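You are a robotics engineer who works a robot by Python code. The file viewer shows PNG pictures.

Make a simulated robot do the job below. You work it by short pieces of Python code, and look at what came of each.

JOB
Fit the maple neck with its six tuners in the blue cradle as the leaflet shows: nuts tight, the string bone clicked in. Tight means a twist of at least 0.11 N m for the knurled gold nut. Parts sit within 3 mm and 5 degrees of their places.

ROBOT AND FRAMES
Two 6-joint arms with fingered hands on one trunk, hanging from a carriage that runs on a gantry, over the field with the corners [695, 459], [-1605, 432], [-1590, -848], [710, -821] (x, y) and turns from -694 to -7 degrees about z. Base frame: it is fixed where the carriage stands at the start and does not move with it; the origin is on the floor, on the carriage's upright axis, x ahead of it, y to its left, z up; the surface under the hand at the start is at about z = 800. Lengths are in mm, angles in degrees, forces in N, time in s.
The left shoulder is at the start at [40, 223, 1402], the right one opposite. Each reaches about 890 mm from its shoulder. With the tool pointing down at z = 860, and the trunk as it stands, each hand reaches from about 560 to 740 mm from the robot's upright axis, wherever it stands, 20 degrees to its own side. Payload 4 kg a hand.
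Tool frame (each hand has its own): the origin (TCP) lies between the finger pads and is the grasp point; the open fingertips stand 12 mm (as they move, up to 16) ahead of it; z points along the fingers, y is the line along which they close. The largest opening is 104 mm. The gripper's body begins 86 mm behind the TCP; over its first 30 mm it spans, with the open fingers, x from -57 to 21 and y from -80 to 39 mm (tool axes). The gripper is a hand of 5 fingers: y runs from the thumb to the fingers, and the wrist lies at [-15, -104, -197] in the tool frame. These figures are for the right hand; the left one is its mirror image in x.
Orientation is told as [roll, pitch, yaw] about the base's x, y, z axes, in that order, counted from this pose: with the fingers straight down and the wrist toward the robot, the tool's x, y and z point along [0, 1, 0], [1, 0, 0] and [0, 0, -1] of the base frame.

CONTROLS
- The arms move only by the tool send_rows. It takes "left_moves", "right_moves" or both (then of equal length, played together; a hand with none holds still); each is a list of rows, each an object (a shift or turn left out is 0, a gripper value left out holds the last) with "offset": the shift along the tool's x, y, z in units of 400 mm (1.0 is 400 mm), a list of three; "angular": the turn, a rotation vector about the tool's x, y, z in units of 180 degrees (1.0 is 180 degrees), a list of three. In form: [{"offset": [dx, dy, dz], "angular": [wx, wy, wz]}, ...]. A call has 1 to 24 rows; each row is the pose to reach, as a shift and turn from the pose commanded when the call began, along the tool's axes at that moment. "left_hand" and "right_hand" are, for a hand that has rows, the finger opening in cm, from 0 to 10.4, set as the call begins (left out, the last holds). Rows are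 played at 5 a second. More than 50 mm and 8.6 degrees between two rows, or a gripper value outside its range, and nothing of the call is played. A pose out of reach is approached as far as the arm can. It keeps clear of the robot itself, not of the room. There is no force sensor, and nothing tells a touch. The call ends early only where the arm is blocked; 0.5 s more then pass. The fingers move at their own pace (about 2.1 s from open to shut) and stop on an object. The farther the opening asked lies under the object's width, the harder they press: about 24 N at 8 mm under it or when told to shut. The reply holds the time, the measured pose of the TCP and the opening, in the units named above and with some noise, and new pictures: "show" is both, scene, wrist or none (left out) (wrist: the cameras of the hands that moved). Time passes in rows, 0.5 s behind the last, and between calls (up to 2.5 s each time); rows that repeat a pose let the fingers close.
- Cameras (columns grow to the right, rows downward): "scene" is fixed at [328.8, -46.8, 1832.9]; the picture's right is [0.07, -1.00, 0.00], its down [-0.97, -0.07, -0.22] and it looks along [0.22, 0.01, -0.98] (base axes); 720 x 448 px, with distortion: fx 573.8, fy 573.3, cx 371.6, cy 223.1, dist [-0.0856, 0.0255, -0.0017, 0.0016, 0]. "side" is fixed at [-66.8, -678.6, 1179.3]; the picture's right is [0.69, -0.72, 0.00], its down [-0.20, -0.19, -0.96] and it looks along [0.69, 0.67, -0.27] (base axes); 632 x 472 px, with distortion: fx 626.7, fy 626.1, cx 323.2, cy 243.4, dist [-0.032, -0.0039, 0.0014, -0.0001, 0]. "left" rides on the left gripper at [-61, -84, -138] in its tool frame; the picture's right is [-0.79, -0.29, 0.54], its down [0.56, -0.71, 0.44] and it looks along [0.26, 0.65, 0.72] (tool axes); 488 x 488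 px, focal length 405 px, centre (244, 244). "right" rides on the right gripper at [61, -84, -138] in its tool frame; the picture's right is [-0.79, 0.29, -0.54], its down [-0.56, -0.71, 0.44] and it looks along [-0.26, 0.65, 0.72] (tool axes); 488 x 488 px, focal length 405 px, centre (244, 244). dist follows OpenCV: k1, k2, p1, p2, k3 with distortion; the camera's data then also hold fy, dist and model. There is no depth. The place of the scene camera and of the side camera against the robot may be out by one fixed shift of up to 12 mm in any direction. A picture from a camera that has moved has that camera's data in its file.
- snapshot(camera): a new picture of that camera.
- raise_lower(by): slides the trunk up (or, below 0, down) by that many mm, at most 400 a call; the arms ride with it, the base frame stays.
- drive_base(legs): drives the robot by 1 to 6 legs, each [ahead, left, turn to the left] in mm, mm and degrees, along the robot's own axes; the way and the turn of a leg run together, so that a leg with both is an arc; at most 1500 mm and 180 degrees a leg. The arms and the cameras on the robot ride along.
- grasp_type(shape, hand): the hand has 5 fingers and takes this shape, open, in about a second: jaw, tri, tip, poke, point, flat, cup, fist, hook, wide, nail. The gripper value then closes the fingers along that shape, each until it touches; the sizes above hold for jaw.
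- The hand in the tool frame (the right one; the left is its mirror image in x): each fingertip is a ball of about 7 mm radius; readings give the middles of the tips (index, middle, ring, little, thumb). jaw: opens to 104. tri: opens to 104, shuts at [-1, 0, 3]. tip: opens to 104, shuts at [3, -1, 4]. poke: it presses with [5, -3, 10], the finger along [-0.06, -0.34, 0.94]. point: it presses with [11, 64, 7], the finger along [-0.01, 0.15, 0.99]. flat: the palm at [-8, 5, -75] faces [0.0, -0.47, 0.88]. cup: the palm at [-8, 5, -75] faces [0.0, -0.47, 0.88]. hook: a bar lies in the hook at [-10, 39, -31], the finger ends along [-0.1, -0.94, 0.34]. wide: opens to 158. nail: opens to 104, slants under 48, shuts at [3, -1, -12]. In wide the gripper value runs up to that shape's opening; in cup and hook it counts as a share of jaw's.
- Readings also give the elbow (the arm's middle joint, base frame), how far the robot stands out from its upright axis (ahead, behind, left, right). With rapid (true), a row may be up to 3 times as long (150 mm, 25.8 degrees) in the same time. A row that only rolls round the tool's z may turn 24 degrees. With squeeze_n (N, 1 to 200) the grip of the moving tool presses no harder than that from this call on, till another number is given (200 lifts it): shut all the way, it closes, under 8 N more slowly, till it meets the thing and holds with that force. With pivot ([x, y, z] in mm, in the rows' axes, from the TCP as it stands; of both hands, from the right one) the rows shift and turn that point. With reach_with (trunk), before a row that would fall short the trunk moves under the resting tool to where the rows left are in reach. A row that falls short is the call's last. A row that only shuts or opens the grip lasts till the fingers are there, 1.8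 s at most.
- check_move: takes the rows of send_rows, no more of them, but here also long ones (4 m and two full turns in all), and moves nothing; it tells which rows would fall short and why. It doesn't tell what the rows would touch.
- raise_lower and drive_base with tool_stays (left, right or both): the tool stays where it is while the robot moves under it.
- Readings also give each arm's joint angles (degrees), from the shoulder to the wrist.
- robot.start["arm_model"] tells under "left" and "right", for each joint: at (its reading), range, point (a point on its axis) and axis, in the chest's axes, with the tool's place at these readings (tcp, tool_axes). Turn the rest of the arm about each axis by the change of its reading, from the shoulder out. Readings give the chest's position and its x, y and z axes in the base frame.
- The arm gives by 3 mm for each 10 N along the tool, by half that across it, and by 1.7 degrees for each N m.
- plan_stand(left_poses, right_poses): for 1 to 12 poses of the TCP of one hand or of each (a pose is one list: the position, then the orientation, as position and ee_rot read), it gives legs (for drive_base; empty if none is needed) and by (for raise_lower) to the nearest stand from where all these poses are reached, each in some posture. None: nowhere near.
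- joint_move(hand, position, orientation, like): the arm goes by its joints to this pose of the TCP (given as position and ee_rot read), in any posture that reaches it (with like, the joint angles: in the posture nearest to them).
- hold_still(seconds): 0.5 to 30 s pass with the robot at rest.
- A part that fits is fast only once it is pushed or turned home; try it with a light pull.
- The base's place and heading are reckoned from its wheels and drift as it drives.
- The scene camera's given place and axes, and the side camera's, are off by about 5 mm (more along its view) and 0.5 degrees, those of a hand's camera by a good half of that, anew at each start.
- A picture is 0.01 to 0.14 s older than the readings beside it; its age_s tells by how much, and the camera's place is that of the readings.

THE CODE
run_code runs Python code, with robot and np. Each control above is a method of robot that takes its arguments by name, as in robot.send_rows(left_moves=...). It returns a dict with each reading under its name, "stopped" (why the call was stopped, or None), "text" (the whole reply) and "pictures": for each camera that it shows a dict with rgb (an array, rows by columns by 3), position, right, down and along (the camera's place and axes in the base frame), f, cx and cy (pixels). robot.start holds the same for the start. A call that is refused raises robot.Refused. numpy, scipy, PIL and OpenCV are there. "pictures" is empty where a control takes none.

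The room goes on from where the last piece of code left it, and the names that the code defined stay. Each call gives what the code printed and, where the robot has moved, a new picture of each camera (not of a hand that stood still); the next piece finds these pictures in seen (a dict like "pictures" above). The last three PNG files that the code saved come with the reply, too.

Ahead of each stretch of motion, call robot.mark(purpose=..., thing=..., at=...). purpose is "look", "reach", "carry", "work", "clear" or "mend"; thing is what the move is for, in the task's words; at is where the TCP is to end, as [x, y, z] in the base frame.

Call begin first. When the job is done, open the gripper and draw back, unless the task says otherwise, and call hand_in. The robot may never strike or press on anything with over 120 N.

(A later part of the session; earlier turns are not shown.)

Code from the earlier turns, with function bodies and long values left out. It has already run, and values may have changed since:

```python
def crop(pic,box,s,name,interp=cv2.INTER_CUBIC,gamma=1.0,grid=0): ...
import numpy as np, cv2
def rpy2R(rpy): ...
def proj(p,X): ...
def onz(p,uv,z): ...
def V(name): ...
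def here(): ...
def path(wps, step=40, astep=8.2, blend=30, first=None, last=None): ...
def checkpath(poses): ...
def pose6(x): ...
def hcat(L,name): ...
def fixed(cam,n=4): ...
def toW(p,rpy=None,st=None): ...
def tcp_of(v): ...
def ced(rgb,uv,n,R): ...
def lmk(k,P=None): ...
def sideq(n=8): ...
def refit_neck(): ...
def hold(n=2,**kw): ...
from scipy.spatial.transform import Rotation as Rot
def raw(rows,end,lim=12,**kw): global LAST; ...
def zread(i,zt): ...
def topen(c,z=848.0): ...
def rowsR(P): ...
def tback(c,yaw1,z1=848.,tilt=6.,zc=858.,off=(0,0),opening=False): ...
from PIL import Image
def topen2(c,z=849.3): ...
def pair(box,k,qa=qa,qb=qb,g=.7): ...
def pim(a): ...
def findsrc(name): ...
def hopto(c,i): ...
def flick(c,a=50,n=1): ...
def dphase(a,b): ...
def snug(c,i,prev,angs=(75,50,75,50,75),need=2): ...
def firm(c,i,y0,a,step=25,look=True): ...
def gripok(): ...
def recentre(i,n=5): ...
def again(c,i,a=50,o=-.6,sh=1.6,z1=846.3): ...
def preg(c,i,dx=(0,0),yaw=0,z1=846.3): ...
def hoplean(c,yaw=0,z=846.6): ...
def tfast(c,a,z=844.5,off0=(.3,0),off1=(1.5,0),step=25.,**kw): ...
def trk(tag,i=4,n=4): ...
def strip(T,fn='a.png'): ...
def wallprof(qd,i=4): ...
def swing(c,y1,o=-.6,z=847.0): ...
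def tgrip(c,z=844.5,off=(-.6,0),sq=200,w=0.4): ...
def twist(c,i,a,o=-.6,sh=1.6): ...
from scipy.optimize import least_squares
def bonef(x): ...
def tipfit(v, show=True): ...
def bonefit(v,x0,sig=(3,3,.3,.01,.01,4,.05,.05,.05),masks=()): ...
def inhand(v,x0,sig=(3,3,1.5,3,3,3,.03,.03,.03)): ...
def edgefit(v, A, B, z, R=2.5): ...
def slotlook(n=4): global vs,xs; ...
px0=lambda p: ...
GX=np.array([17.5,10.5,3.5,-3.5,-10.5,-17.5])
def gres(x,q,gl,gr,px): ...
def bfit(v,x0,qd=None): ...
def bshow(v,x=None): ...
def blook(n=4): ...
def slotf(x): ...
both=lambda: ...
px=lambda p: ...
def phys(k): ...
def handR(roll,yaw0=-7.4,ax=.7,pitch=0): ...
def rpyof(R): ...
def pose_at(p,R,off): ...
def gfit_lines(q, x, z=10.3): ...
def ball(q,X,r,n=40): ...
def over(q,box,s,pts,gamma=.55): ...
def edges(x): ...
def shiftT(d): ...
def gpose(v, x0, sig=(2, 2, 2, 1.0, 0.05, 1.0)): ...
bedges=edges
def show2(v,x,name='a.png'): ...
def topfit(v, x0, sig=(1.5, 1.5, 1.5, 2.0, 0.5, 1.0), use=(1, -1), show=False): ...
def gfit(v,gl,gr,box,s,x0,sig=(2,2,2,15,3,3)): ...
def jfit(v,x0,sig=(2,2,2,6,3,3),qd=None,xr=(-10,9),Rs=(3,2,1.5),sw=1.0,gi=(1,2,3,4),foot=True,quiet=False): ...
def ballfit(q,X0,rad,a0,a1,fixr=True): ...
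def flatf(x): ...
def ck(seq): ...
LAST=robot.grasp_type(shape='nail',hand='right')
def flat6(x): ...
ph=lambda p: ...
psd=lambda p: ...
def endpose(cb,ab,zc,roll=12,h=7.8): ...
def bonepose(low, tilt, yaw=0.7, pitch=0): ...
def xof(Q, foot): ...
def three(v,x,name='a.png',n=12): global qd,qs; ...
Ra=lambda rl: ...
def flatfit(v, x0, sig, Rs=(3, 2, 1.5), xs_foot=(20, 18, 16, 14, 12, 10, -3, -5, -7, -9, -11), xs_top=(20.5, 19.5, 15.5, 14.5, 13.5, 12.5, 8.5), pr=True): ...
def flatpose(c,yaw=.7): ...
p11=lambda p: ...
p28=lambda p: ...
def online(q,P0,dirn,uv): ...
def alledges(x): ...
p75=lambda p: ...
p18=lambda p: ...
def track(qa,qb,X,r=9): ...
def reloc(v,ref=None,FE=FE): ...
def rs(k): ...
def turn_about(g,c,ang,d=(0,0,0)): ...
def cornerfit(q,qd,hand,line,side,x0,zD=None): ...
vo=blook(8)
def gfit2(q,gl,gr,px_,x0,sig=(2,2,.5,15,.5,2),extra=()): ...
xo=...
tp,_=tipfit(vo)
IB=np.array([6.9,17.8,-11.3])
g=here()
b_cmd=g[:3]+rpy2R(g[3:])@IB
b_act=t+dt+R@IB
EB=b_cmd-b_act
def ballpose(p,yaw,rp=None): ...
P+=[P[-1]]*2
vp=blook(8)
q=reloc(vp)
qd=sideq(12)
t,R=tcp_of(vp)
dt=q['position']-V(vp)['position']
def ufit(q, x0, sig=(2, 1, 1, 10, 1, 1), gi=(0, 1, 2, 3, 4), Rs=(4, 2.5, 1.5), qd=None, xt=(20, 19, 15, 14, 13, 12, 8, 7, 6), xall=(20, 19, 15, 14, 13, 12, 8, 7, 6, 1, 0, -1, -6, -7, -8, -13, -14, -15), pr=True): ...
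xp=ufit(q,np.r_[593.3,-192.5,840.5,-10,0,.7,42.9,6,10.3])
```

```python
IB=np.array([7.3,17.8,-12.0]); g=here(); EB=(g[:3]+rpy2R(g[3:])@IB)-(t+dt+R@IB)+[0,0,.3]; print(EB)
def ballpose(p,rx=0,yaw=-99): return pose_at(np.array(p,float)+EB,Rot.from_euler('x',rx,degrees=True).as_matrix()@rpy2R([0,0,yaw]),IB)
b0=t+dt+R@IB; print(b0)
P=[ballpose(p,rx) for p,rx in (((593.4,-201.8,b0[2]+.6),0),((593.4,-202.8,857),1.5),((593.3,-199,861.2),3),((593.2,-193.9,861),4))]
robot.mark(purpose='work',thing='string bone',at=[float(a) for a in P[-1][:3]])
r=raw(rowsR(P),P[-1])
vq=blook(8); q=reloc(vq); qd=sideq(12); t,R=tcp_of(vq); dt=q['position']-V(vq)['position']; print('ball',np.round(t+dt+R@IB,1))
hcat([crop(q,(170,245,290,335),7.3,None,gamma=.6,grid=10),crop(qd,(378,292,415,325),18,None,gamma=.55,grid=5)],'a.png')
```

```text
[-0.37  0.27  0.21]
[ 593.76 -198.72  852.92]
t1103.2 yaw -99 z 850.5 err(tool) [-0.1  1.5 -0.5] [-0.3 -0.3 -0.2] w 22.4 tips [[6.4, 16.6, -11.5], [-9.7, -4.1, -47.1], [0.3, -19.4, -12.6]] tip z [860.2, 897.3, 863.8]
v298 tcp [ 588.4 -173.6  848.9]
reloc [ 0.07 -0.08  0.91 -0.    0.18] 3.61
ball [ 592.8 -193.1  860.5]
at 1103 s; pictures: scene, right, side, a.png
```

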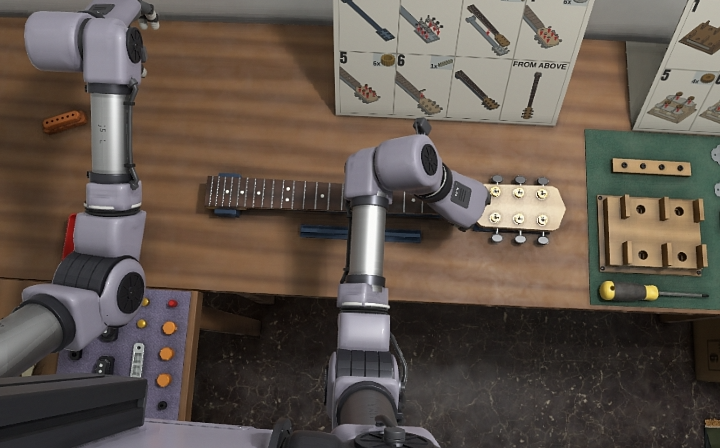

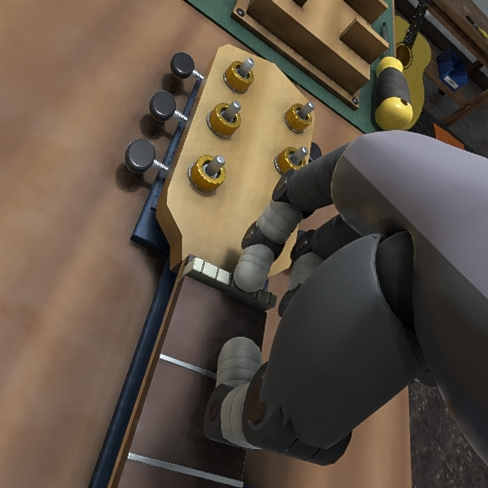

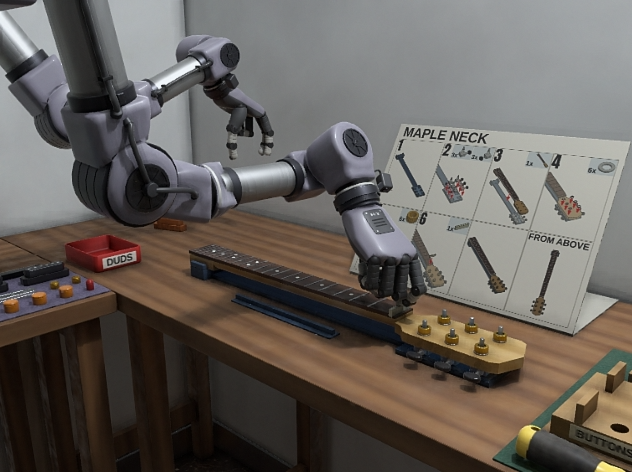

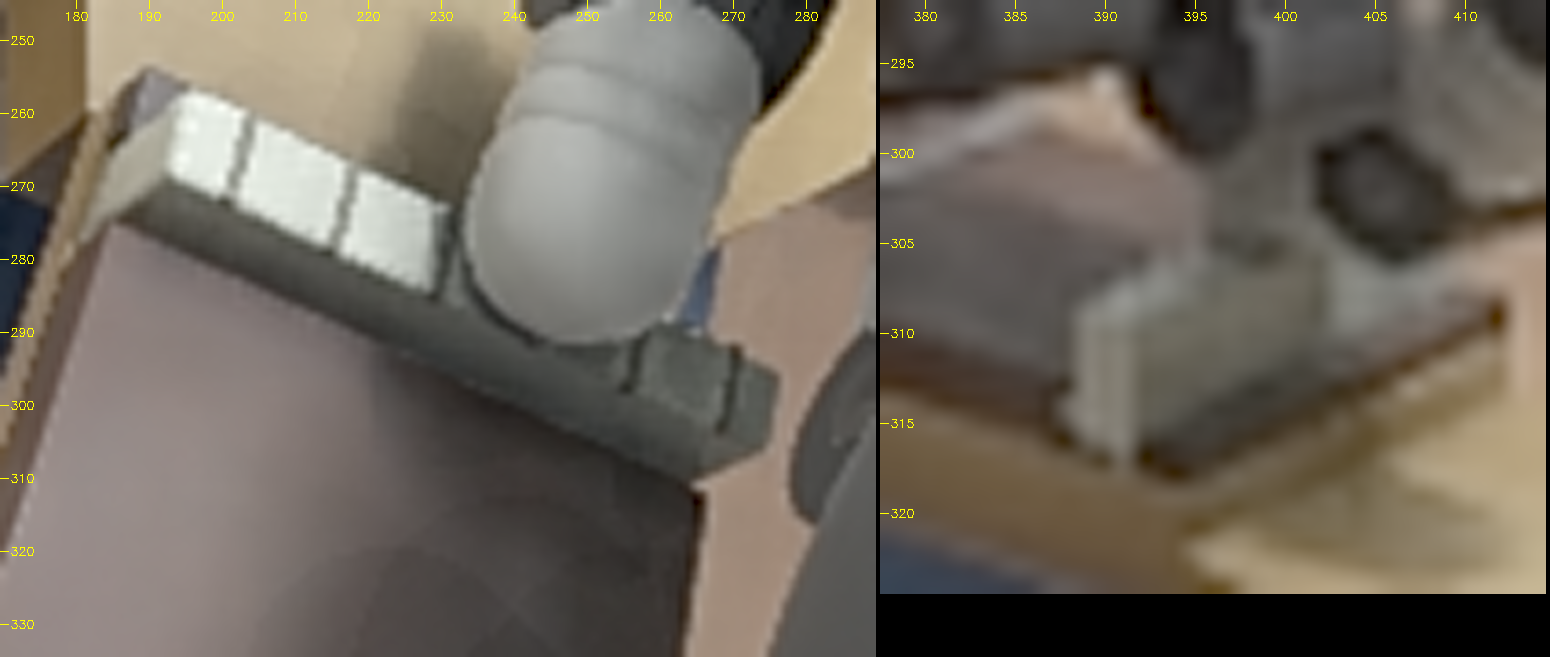

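```python
FE=[np.array([615,-152.8,845.3])]+[lmk('q%d'%i)+[0,0,-3] for i in (0,1,2,5)]
q=reloc(vq,FE=FE); dt=q['position']-V(vq)['position']
xq=ufit(q,np.r_[593.3,-192.4,839.8,0,0,.7,42.9,6,10.3],sig=(2,1,.15,1,.3,1),gi=(0,1,4,5),xall=(20,19,15,14,13,12,8,7,6,-13,-14,-15),Rs=(3,2,1.5))
tp,_=tipfit(vq); print('index',np.round(t+dt+R@tp[0][:3],1),np.round(tp[0],1))
print('fretboard corners',np.round(onz(q,np.array([[108/7.3+169.5,224/7.3+244.5],[704/7.3+169.5,492/7.3+244.5]]),844.8),1))
qd0=qd; q0b=q
hcat([over(q,(170,245,290,335),7,[((255,0,0),proj(q,bedges(xq)))],gamma=.6),over(qd,(378,292,415,325),19,[((255,0,0),proj(qd,bedges(xq)))],gamma=.55)],'a.png')
```

```text
reloc [ 0.02 -0.16  0.91  0.05  0.17] 0.17
bone [ 592.89 -193.18  839.83    0.56    0.08    0.44] rms 0.31 top mid [ 592.91 -193.28  850.13]
index [ 592.3 -193.6  860. ] [  6.9  18.3 -11.5   7.1]
fretboard corners [[ 615.2 -188.4  844.8]
 [ 572.1 -189.   844.8]]
at 1103 s; pictures: a.png
```

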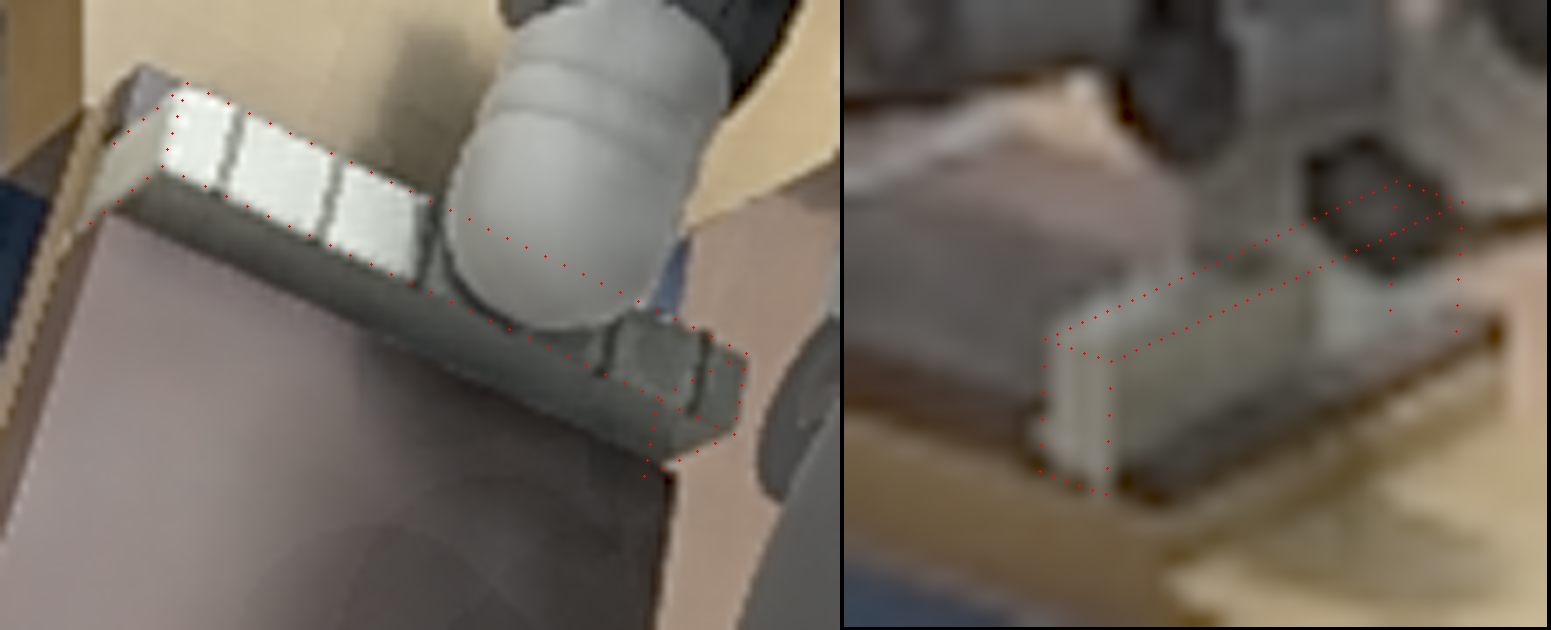

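```python
gpre=here()+np.r_[.9,-.2,0,0,0,0]; P=[gpre+np.r_[0,0,dz,0,0,0] for dz in (-1.5,-4.5,-7.8,-10)]
robot.mark(purpose='work',thing='string bone',at=[float(a) for a in P[-1][:3]])
r=raw(rowsR(P),P[-1])
vr=blook(6); q=reloc(vr,FE=FE); qd=sideq(12); t,R=tcp_of(vr); dt=q['position']-V(vr)['position']; tp,_=tipfit(vr); print('index',np.round(t+dt+R@tp[0][:3],1),np.round(tp[0],1),'tcp',np.round(t+dt,1),'cmd',np.round(here(),1))
hcat([over(q,(170,245,290,335),7,[((255,0,0),proj(q,bedges(xq)))],gamma=.6),over(qd,(378,292,415,325),19,[((255,0,0),proj(qd,bedges(xq)))],gamma=.55)],'a.png')
```

```text
t1104.4 yaw -99 z 840.5 err(tool) [0.4 2.2 2.1] [ 0.1 -0.7 -0.4] w 22.1 tips [[7.0, 15.2, -13.9], [-9.7, -4.1, -47.1], [0.3, -19.4, -12.6]] tip z [855.2, 889.9, 856.4]
v299 tcp [ 589.2 -176.6  843. ]
reloc [ 0.49  0.21  1.12 -0.47  0.15] 0.24
index [ 593.9 -194.   857.1] [  6.9  15.9 -13.9   7. ] tcp [ 589.7 -176.4  844.2] cmd [ 589.3 -174.3  840.5   -0.6    4.   -99. ]
at 1104 s; pictures: scene, right, side, a.png
```

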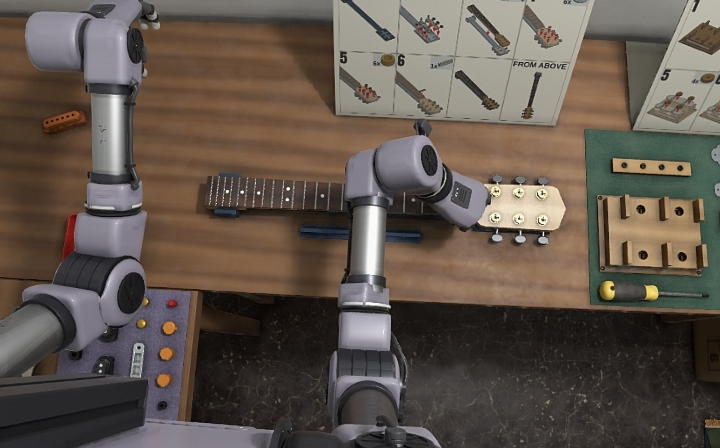

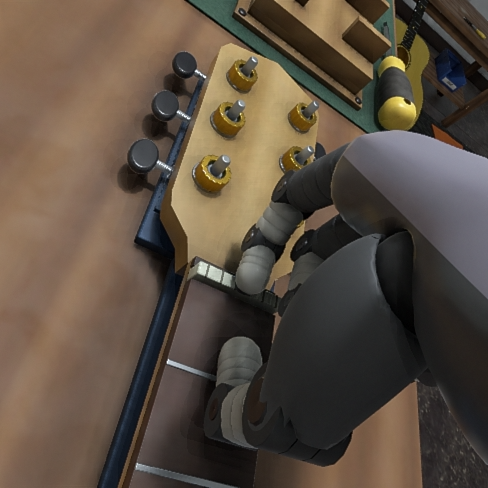

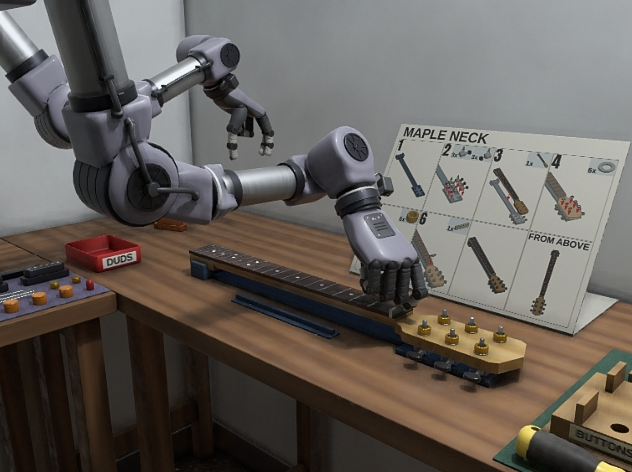

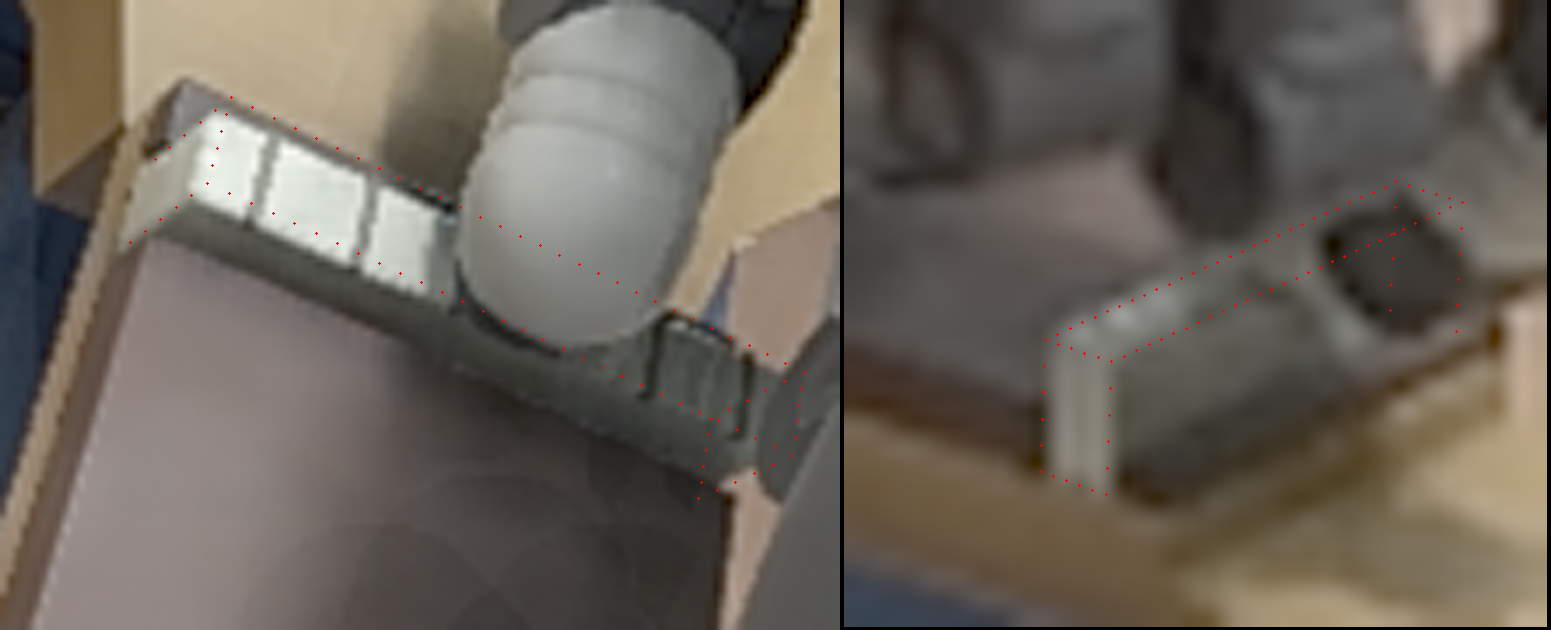

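```python
x0=np.r_[593.6,-192.4,839.8,0,0,.6,42.9,6,10.3]; kw=dict(sig=(2,1,.15,1,.3,1),gi=(0,1,4,5),xall=(20,19,15,14,13,12,8,7,6,-13,-14,-15),Rs=(3,2,1.5))
xr=ufit(q,x0,**kw)
P=[gpre+np.r_[0,0,dz,0,0,0] for dz in (-5,-1,0)]
r=raw(rowsR(P),P[-1])
vs_=blook(8); q=reloc(vs_,FE=FE); qd=sideq(12); t,R=tcp_of(vs_); dt=q['position']-V(vs_)['position']; xs_b=ufit(q,x0,**kw)
print('fretboard corners',np.round(onz(q,proj(q,np.array([[615.2,-188.4,844.8],[572.1,-189,844.8]])),844.8),1))
hcat([over(q0b,(170,245,290,335),6.2,[((255,0,0),proj(q0b,bedges(xs_b)))],gamma=.6),over(q,(170,245,290,335),6.2,[((255,0,0),proj(q,bedges(xs_b)))],gamma=.6)],'a.png')
hcat([over(qd0,(380,298,415,325),21,[((255,0,0),proj(qd,bedges(xs_b)))],gamma=.55),over(qd,(380,298,415,325),21,[((255,0,0),proj(qd,bedges(xs_b)))],gamma=.55)],'b.png')
```

```text
bone [ 593.48 -192.45  839.83    0.48    0.22    1.72] rms 0.3 top mid [ 593.52 -192.53  850.13]
t1105.5 yaw -99 z 850.5 err(tool) [ 1.8  0.  -1.7] [ 0.  -0.1 -0.2] w 22.3 tips [[8.7, 20.7, -9.6], [-9.7, -4.1, -47.1], [0.3, -19.4, -12.6]] tip z [856.9, 896.2, 862.7]
v300 tcp [ 590.4 -173.9  849.1]
reloc [-0.06  0.24  1.52 -0.09  0.2 ] 0.44
bone [ 593.42 -192.37  839.83    0.21    0.19    1.06] rms 0.23 top mid [ 593.46 -192.4   850.13]
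fretboard corners [[ 615.2 -188.4  844.8]
 [ 572.1 -189.   844.8]]
at 1105 s; pictures: scene, right, side, a.png, b.png
```

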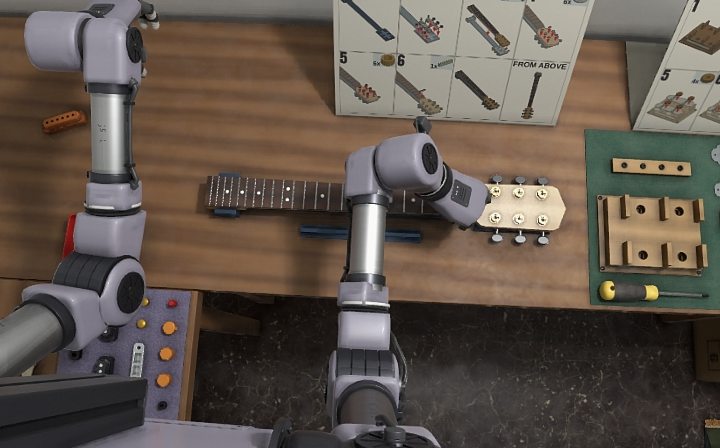

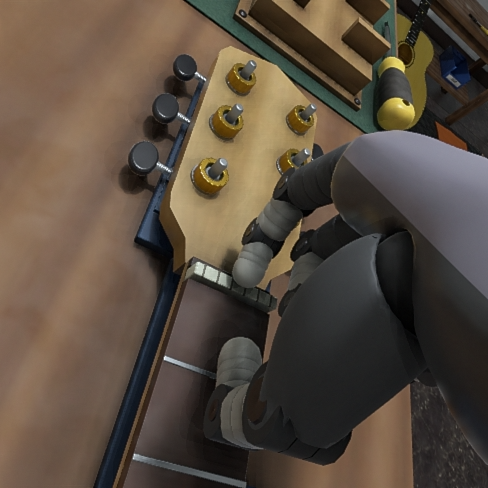

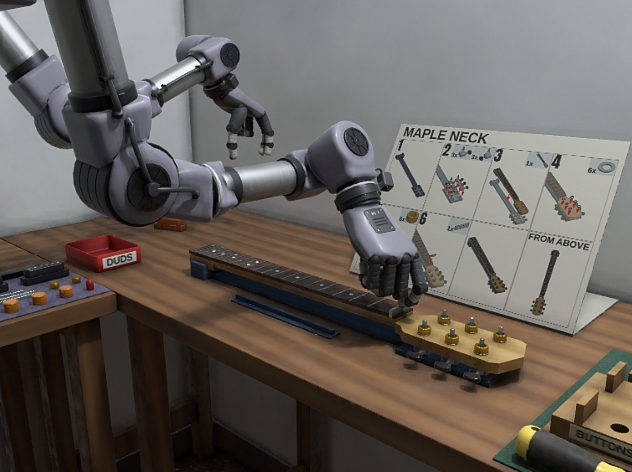

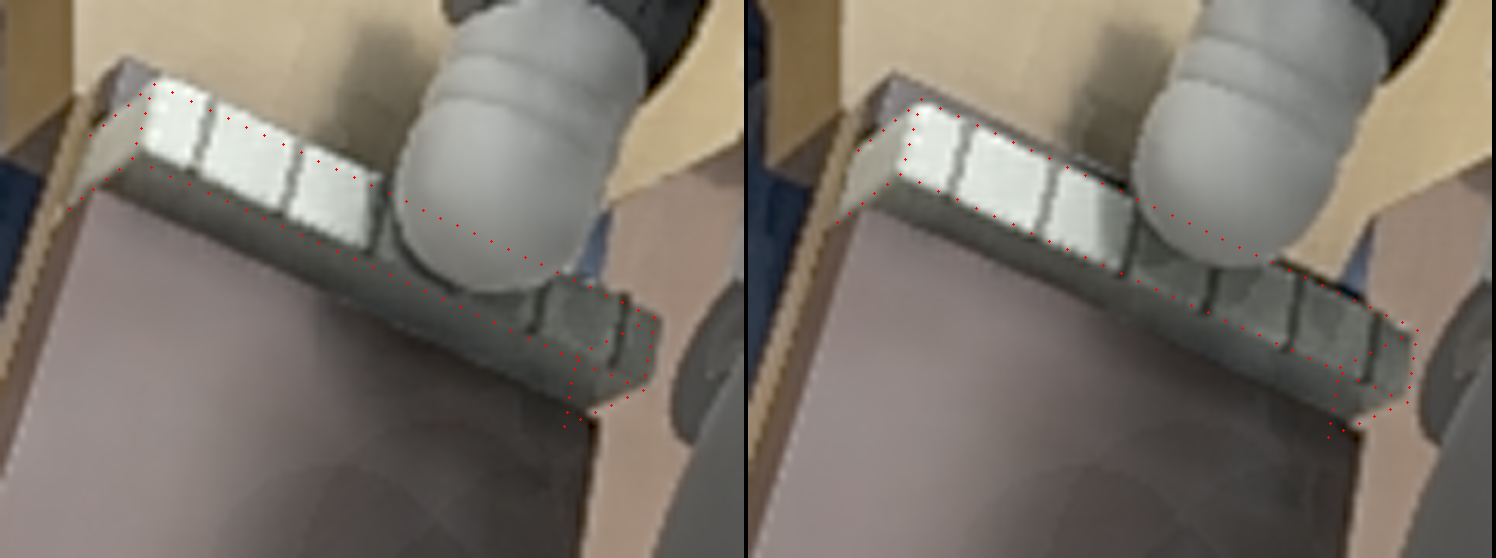

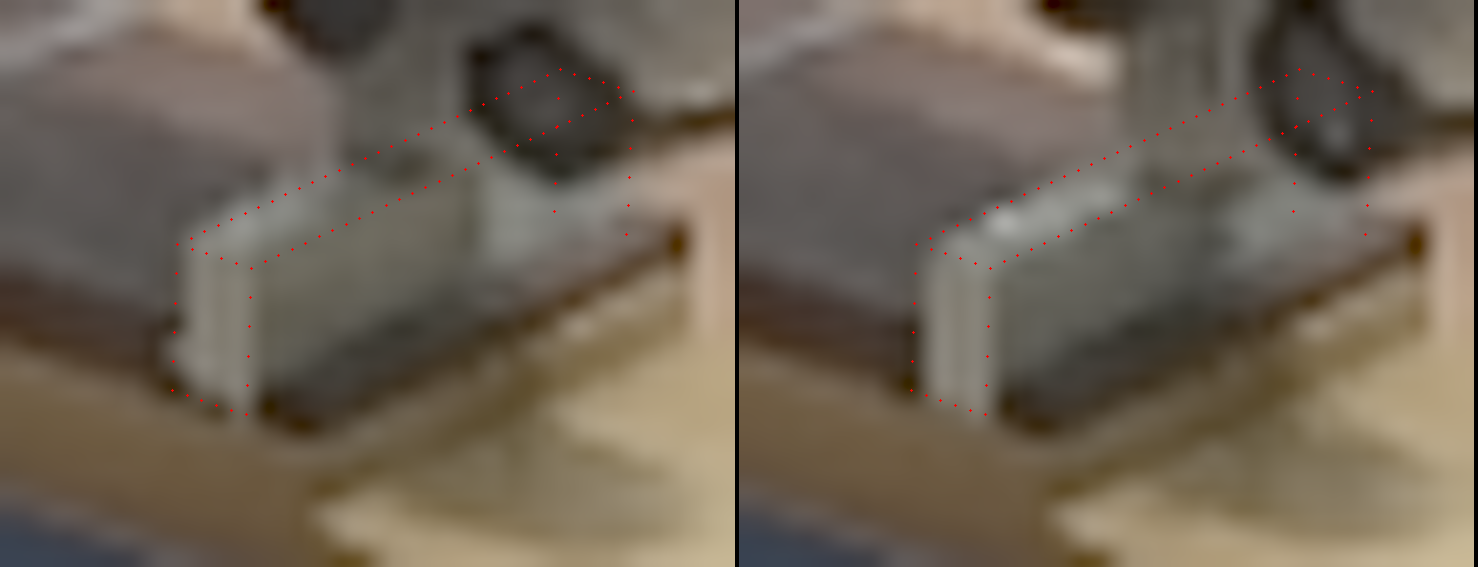

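```python
PC=np.array([3.3,-1.5,-4.8]); g=here(); a0=g[:3]+rpy2R(g[3:])@PC; print(a0)
Rr_=lambda rx: Rot.from_euler('x',rx,degrees=True).as_matrix()@rpy2R([0,0,-100.])
P=[pose_at([593.2,y,z],Rr_(rx),PC) for y,z,rx in ((a0[1]-4,a0[2]+1.5,3.3),(-185,a0[2]+.8,2),(-190.5,853.5,.8),(-191.8,849.5,0),(-191.8,847,0))]
robot.mark(purpose='work',thing='string bone',at=[float(a) for a in P[-1][:3]])
r=raw(rowsR(P),P[-1])
vt=blook(4); q=reloc(vt,FE=FE); t,R=tcp_of(vt); dt=q['position']-V(vt)['position']; pc=t+dt+R@PC; print('pinch',np.round(pc,1))
if abs(pc[1]+192.4)<1.6 and 845<pc[2]<847.6:
    r=hold(1,right_hand=0,squeeze_n=2)
vu=blook(6); q=reloc(vu,FE=FE); qd=sideq(12); t,R=tcp_of(vu); dt=q['position']-V(vu)['position']; print('pinch',np.round(t+dt+R@PC,1))
qu=q; qdu=qd
hcat([over(q,(170,265,290,365),6.5,[((255,0,0),proj(q,bedges(xs_b)))],gamma=.6),over(qd,(378,292,415,325),19,[((255,0,0),proj(qd,bedges(xs_b)))],gamma=.55)],'a.png')
```

```text
[ 592.79 -173.69  855.4 ]
t1107.0 yaw -100 z 842.2 err(tool) [ 0.9  0.3 -0.9] [-0.2  0.1  0. ] w 23.9 tips [[8.3, 17.3, -11.0], [-9.7, -4.1, -47.1], [0.3, -19.4, -12.6]] tip z [852.3, 888.4, 853.9]
v301 tcp [ 590.1 -192.5  840. ]
reloc [-0.39 -0.32  1.77 -0.25  0.21] 0.21
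pinch [ 593.2 -191.9  846.5]
t1108.6 yaw -100 z 842.2 err(tool) [-0.2  2.  -1. ] [-0.2  0.1  0. ] w 1.6 tips [[5.9, 5.9, -11.8], [-9.9, -4.5, -49.6], [0.3, -10.4, -13.5]] tip z [853.0, 890.8, 854.7]
v302 tcp [ 589.  -193.5  840.7]
reloc [ 0.63  0.04  1.14 -0.37  0.21] 0.19
pinch [ 593.2 -192.6  846.6]
at 1109 s; pictures: scene, right, side, a.png
```

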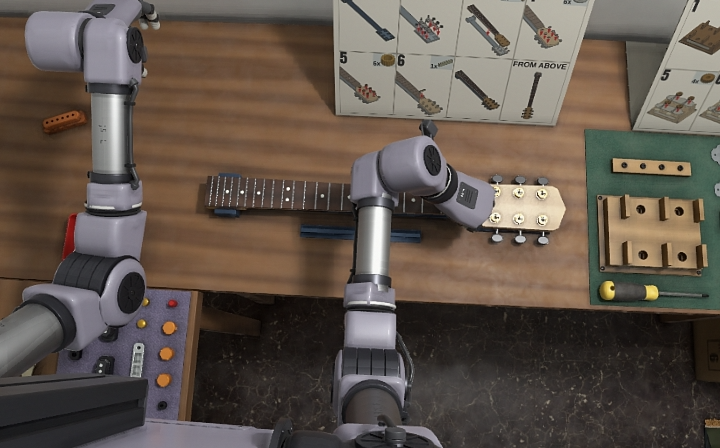

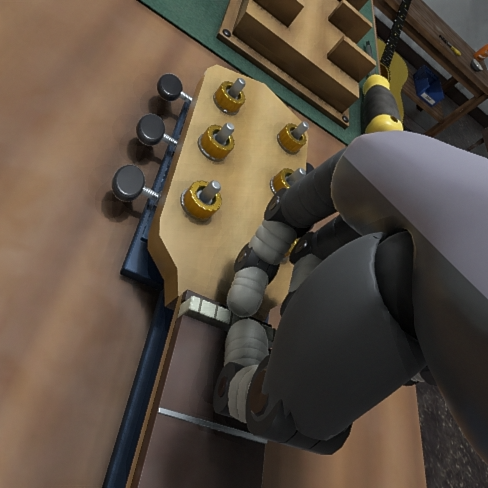

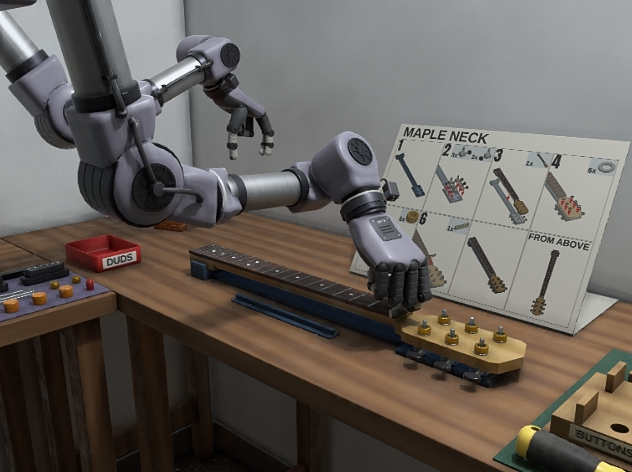

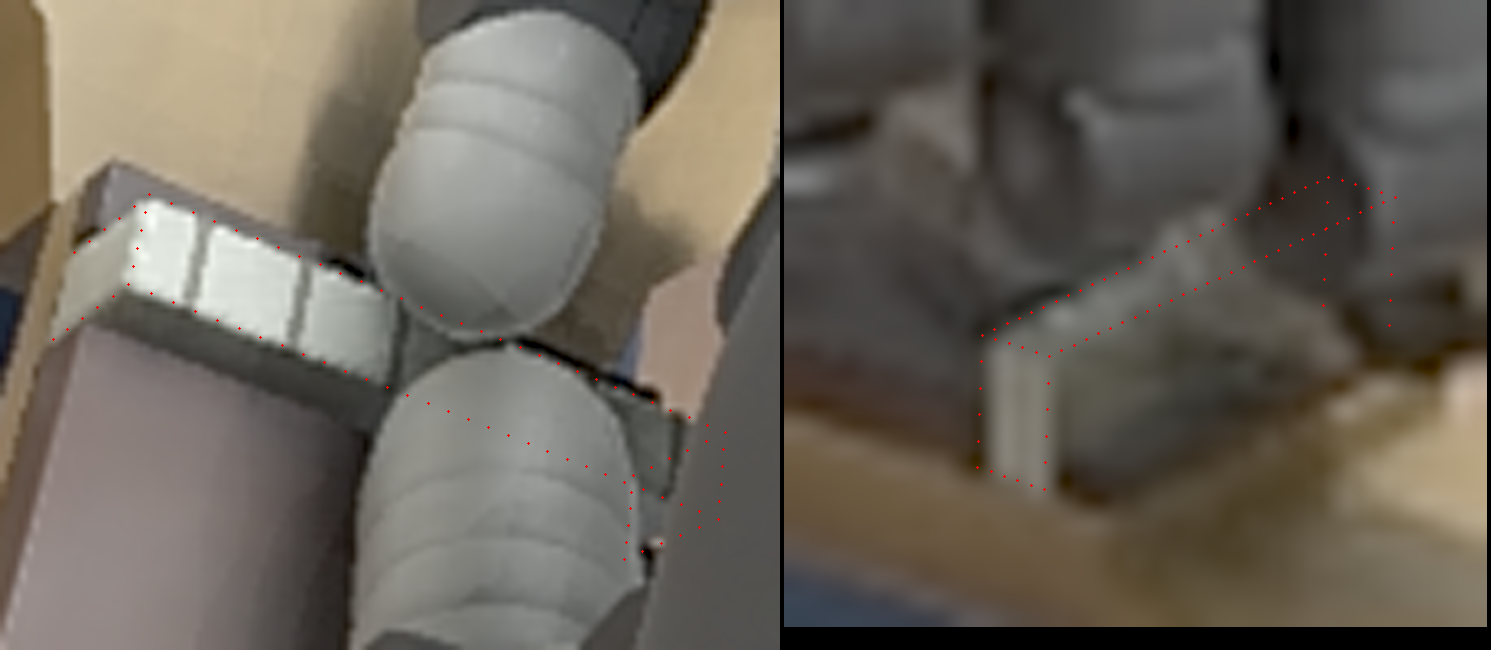

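```python
g=here(); P=[g+np.r_[0,0,dz,0,0,0] for dz in (1.4,2.6)]
r=raw(rowsR(P),P[-1])
vv=blook(8); q=reloc(vv,FE=FE); qd=sideq(12); t,R=tcp_of(vv); dt=q['position']-V(vv)['position']; print('pinch',np.round(t+dt+R@PC,1))
kw2=dict(sig=(2,1,.15,1,.3,1),gi=(0,1,2),xall=(20,19,15,14,13,12,8,7,6),Rs=(3,2,1.5)); ufit(qu,xs_b,**kw2); ufit(q,xs_b,**kw2)
hcat([over(q,(170,265,290,365),6.5,[((255,0,0),proj(q,bedges(xs_b)))],gamma=.6),over(qd,(378,292,415,325),19,[((255,0,0),proj(qd,bedges(xs_b)))],gamma=.55)],'a.png')
```

```text
t1109.3 yaw -100 z 844.8 err(tool) [ 0.8 -0.2 -1.2] [-0.2  0.1  0. ] w 0.9 tips [[5.6, 4.7, -11.5], [-10.0, -4.6, -50.5], [0.4, -9.6, -13.9]] tip z [855.1, 894.1, 857.5]
v303 tcp [ 590.7 -192.7  843.2]
reloc [-0.83 -0.33  1.37  0.3   0.48] 0.42
pinch [ 593.4 -192.1  849.3]
bone [ 593.32 -192.34  839.84    0.61    0.29    1.76] rms 0.26 top mid [ 593.37 -192.45  850.14]
bone [ 593.34 -192.25  839.84    0.95    0.28    1.42] rms 0.27 top mid [ 593.39 -192.42  850.14]
at 1109 s; pictures: scene, side, a.png
```

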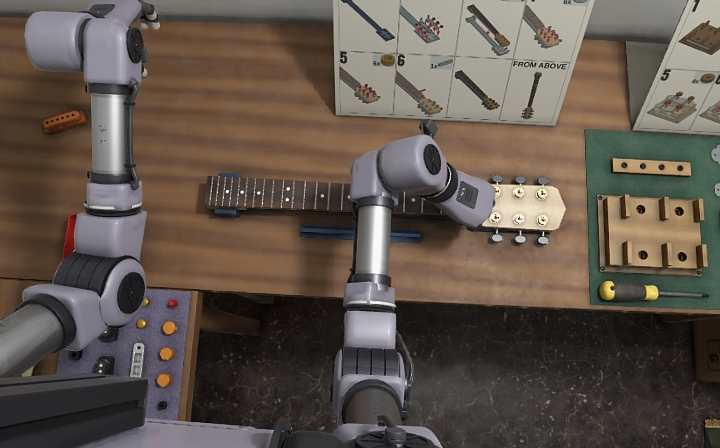

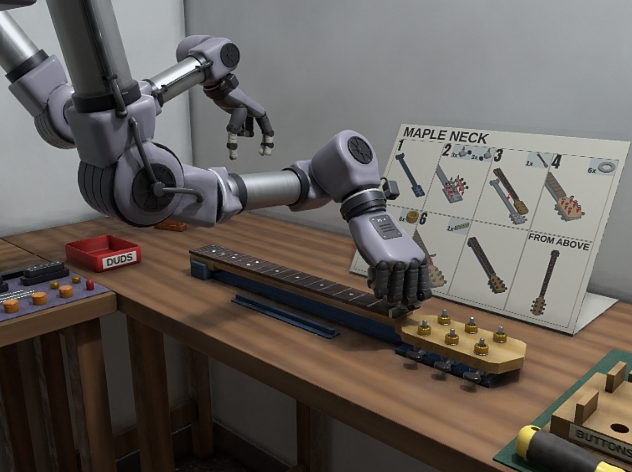

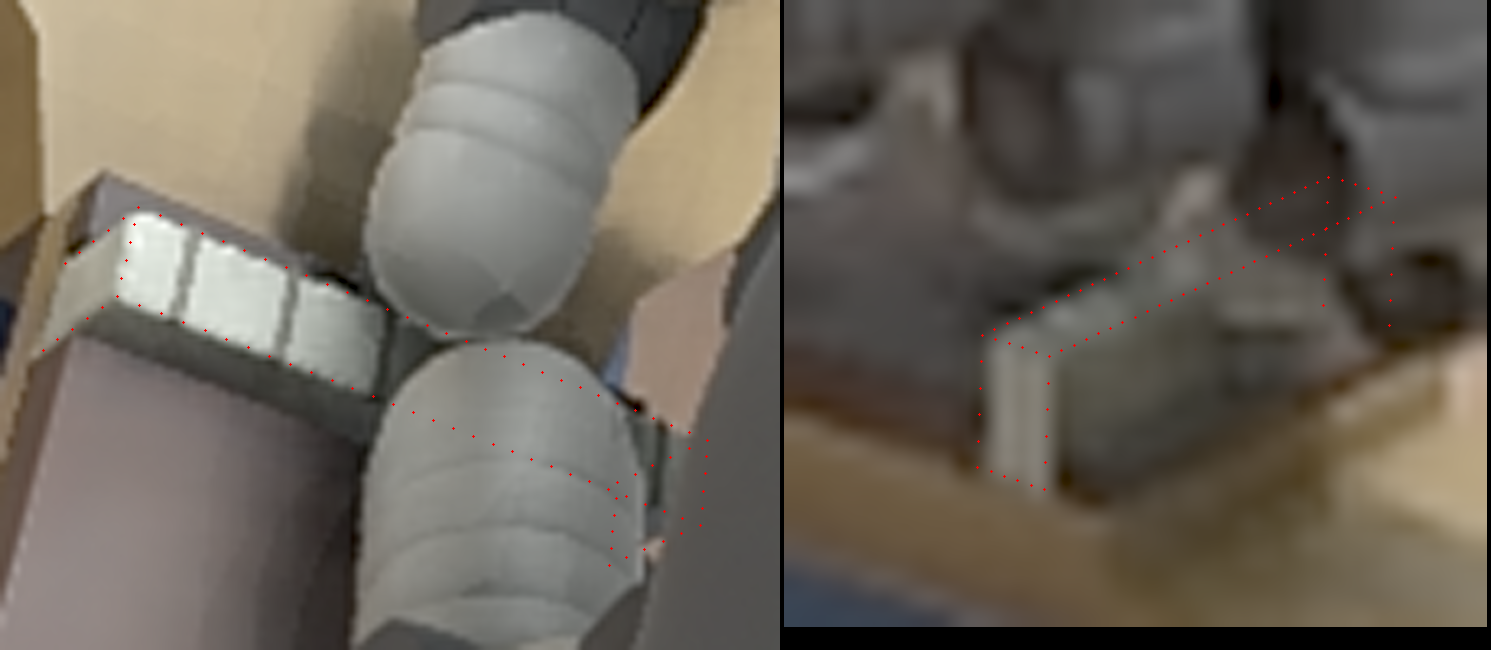

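```python
g=here()
W=[g+np.r_[0,0,14,0,0,0],np.r_[g[:2]+[-6,-2],890,0,0,-94],np.r_[535,-225,945,0,0,-62],np.r_[470,-262,975,0,0,-30]]
P=[g+np.r_[0,0,1,0,0,0]]+list(path(W,blend=20,first=6,last=10)); print(len(P),checkpath(P)); txt=robot.check_move(right_moves=rowsR(P))['text']; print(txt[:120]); assert 'every row' in txt
robot.mark(purpose='clear',thing='string bone',at=[float(a) for a in P[-1][:3]])
r=raw(rowsR(P),P[-1],right_hand=10.4,squeeze_n=200)
print(findsrc('refit_neck')[-1][1])
```

```text
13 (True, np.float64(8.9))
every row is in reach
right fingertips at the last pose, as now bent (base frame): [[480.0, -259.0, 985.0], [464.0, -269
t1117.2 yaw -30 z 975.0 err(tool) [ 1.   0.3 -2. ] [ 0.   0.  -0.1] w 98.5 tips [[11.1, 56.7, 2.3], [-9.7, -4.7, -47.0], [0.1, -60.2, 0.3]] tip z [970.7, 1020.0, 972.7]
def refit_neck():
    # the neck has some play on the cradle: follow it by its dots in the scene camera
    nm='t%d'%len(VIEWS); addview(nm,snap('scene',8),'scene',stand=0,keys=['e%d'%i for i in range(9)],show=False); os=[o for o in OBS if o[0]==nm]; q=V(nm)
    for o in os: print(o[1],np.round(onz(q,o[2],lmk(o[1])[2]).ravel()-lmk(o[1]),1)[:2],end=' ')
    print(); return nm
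at 1117 s; pictures: scene, right, side
```

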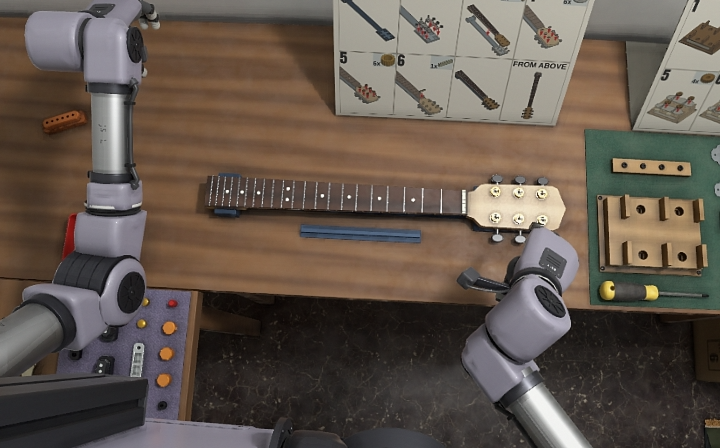

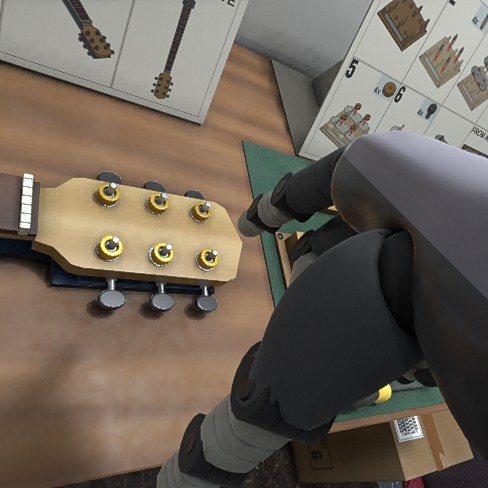

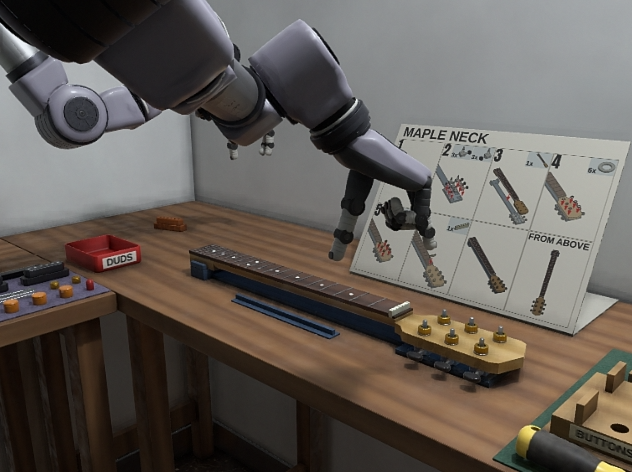

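```python
refit_neck()
qs=fixed('scene',10); qd=sideq(10); vz=blook(8); q=V(vz)
s0=robot.start['pictures']['scene']['rgb'] if 'pictures' in robot.start and robot.start['pictures'] else None
A_=crop(q,(0,150,260,330),3.2,None,gamma=.8); B_=crop(qd,(375,285,535,395),5.2,None,gamma=.7); hcat([A_,B_],'a.png')
if s0 is not None: Image.fromarray(np.vstack([np.asarray(s0).astype(np.uint8),np.asarray(qs['rgb']).astype(np.uint8)])).resize((1080,1344),Image.BICUBIC).save('b.png')
crop(qs,(330,0,590,130),5.5,'c.png',gamma=1.)
print(robot.start.keys())
```

```text
e0 [-1.4 -1.6] e1 [-1.2 -1.5] e2 [-1. -1.] e3 [-0.8 -1.5] e4 [-0.8 -1.5] e5 [-0.7 -1.3] e6 [-0.3 -1.3] e7 [-0.5 -1.4] e8 [-0.2 -1.1] 
v304 tcp [ 472.5 -261.9  973.8]
dict_keys(['stopped', 'text', 'clock', 'left_position', 'left_ee_rot', 'left_gripper_width', 'left_shape', 'left_fingertips', 'left_joint angles', 'left_elbow', 'right_position', 'right_ee_rot', 'right_gripper_width', 'right_shape', 'right_fingertips', 'right_joint angles', 'right_elbow', 'trunk travel left (down, up)', 'robot x, y, heading', 'stands out', 'chest position', 'chest axes', 'pictures', 'arm_model'])
at 1117 s; pictures: a.png, b.png, c.png
```

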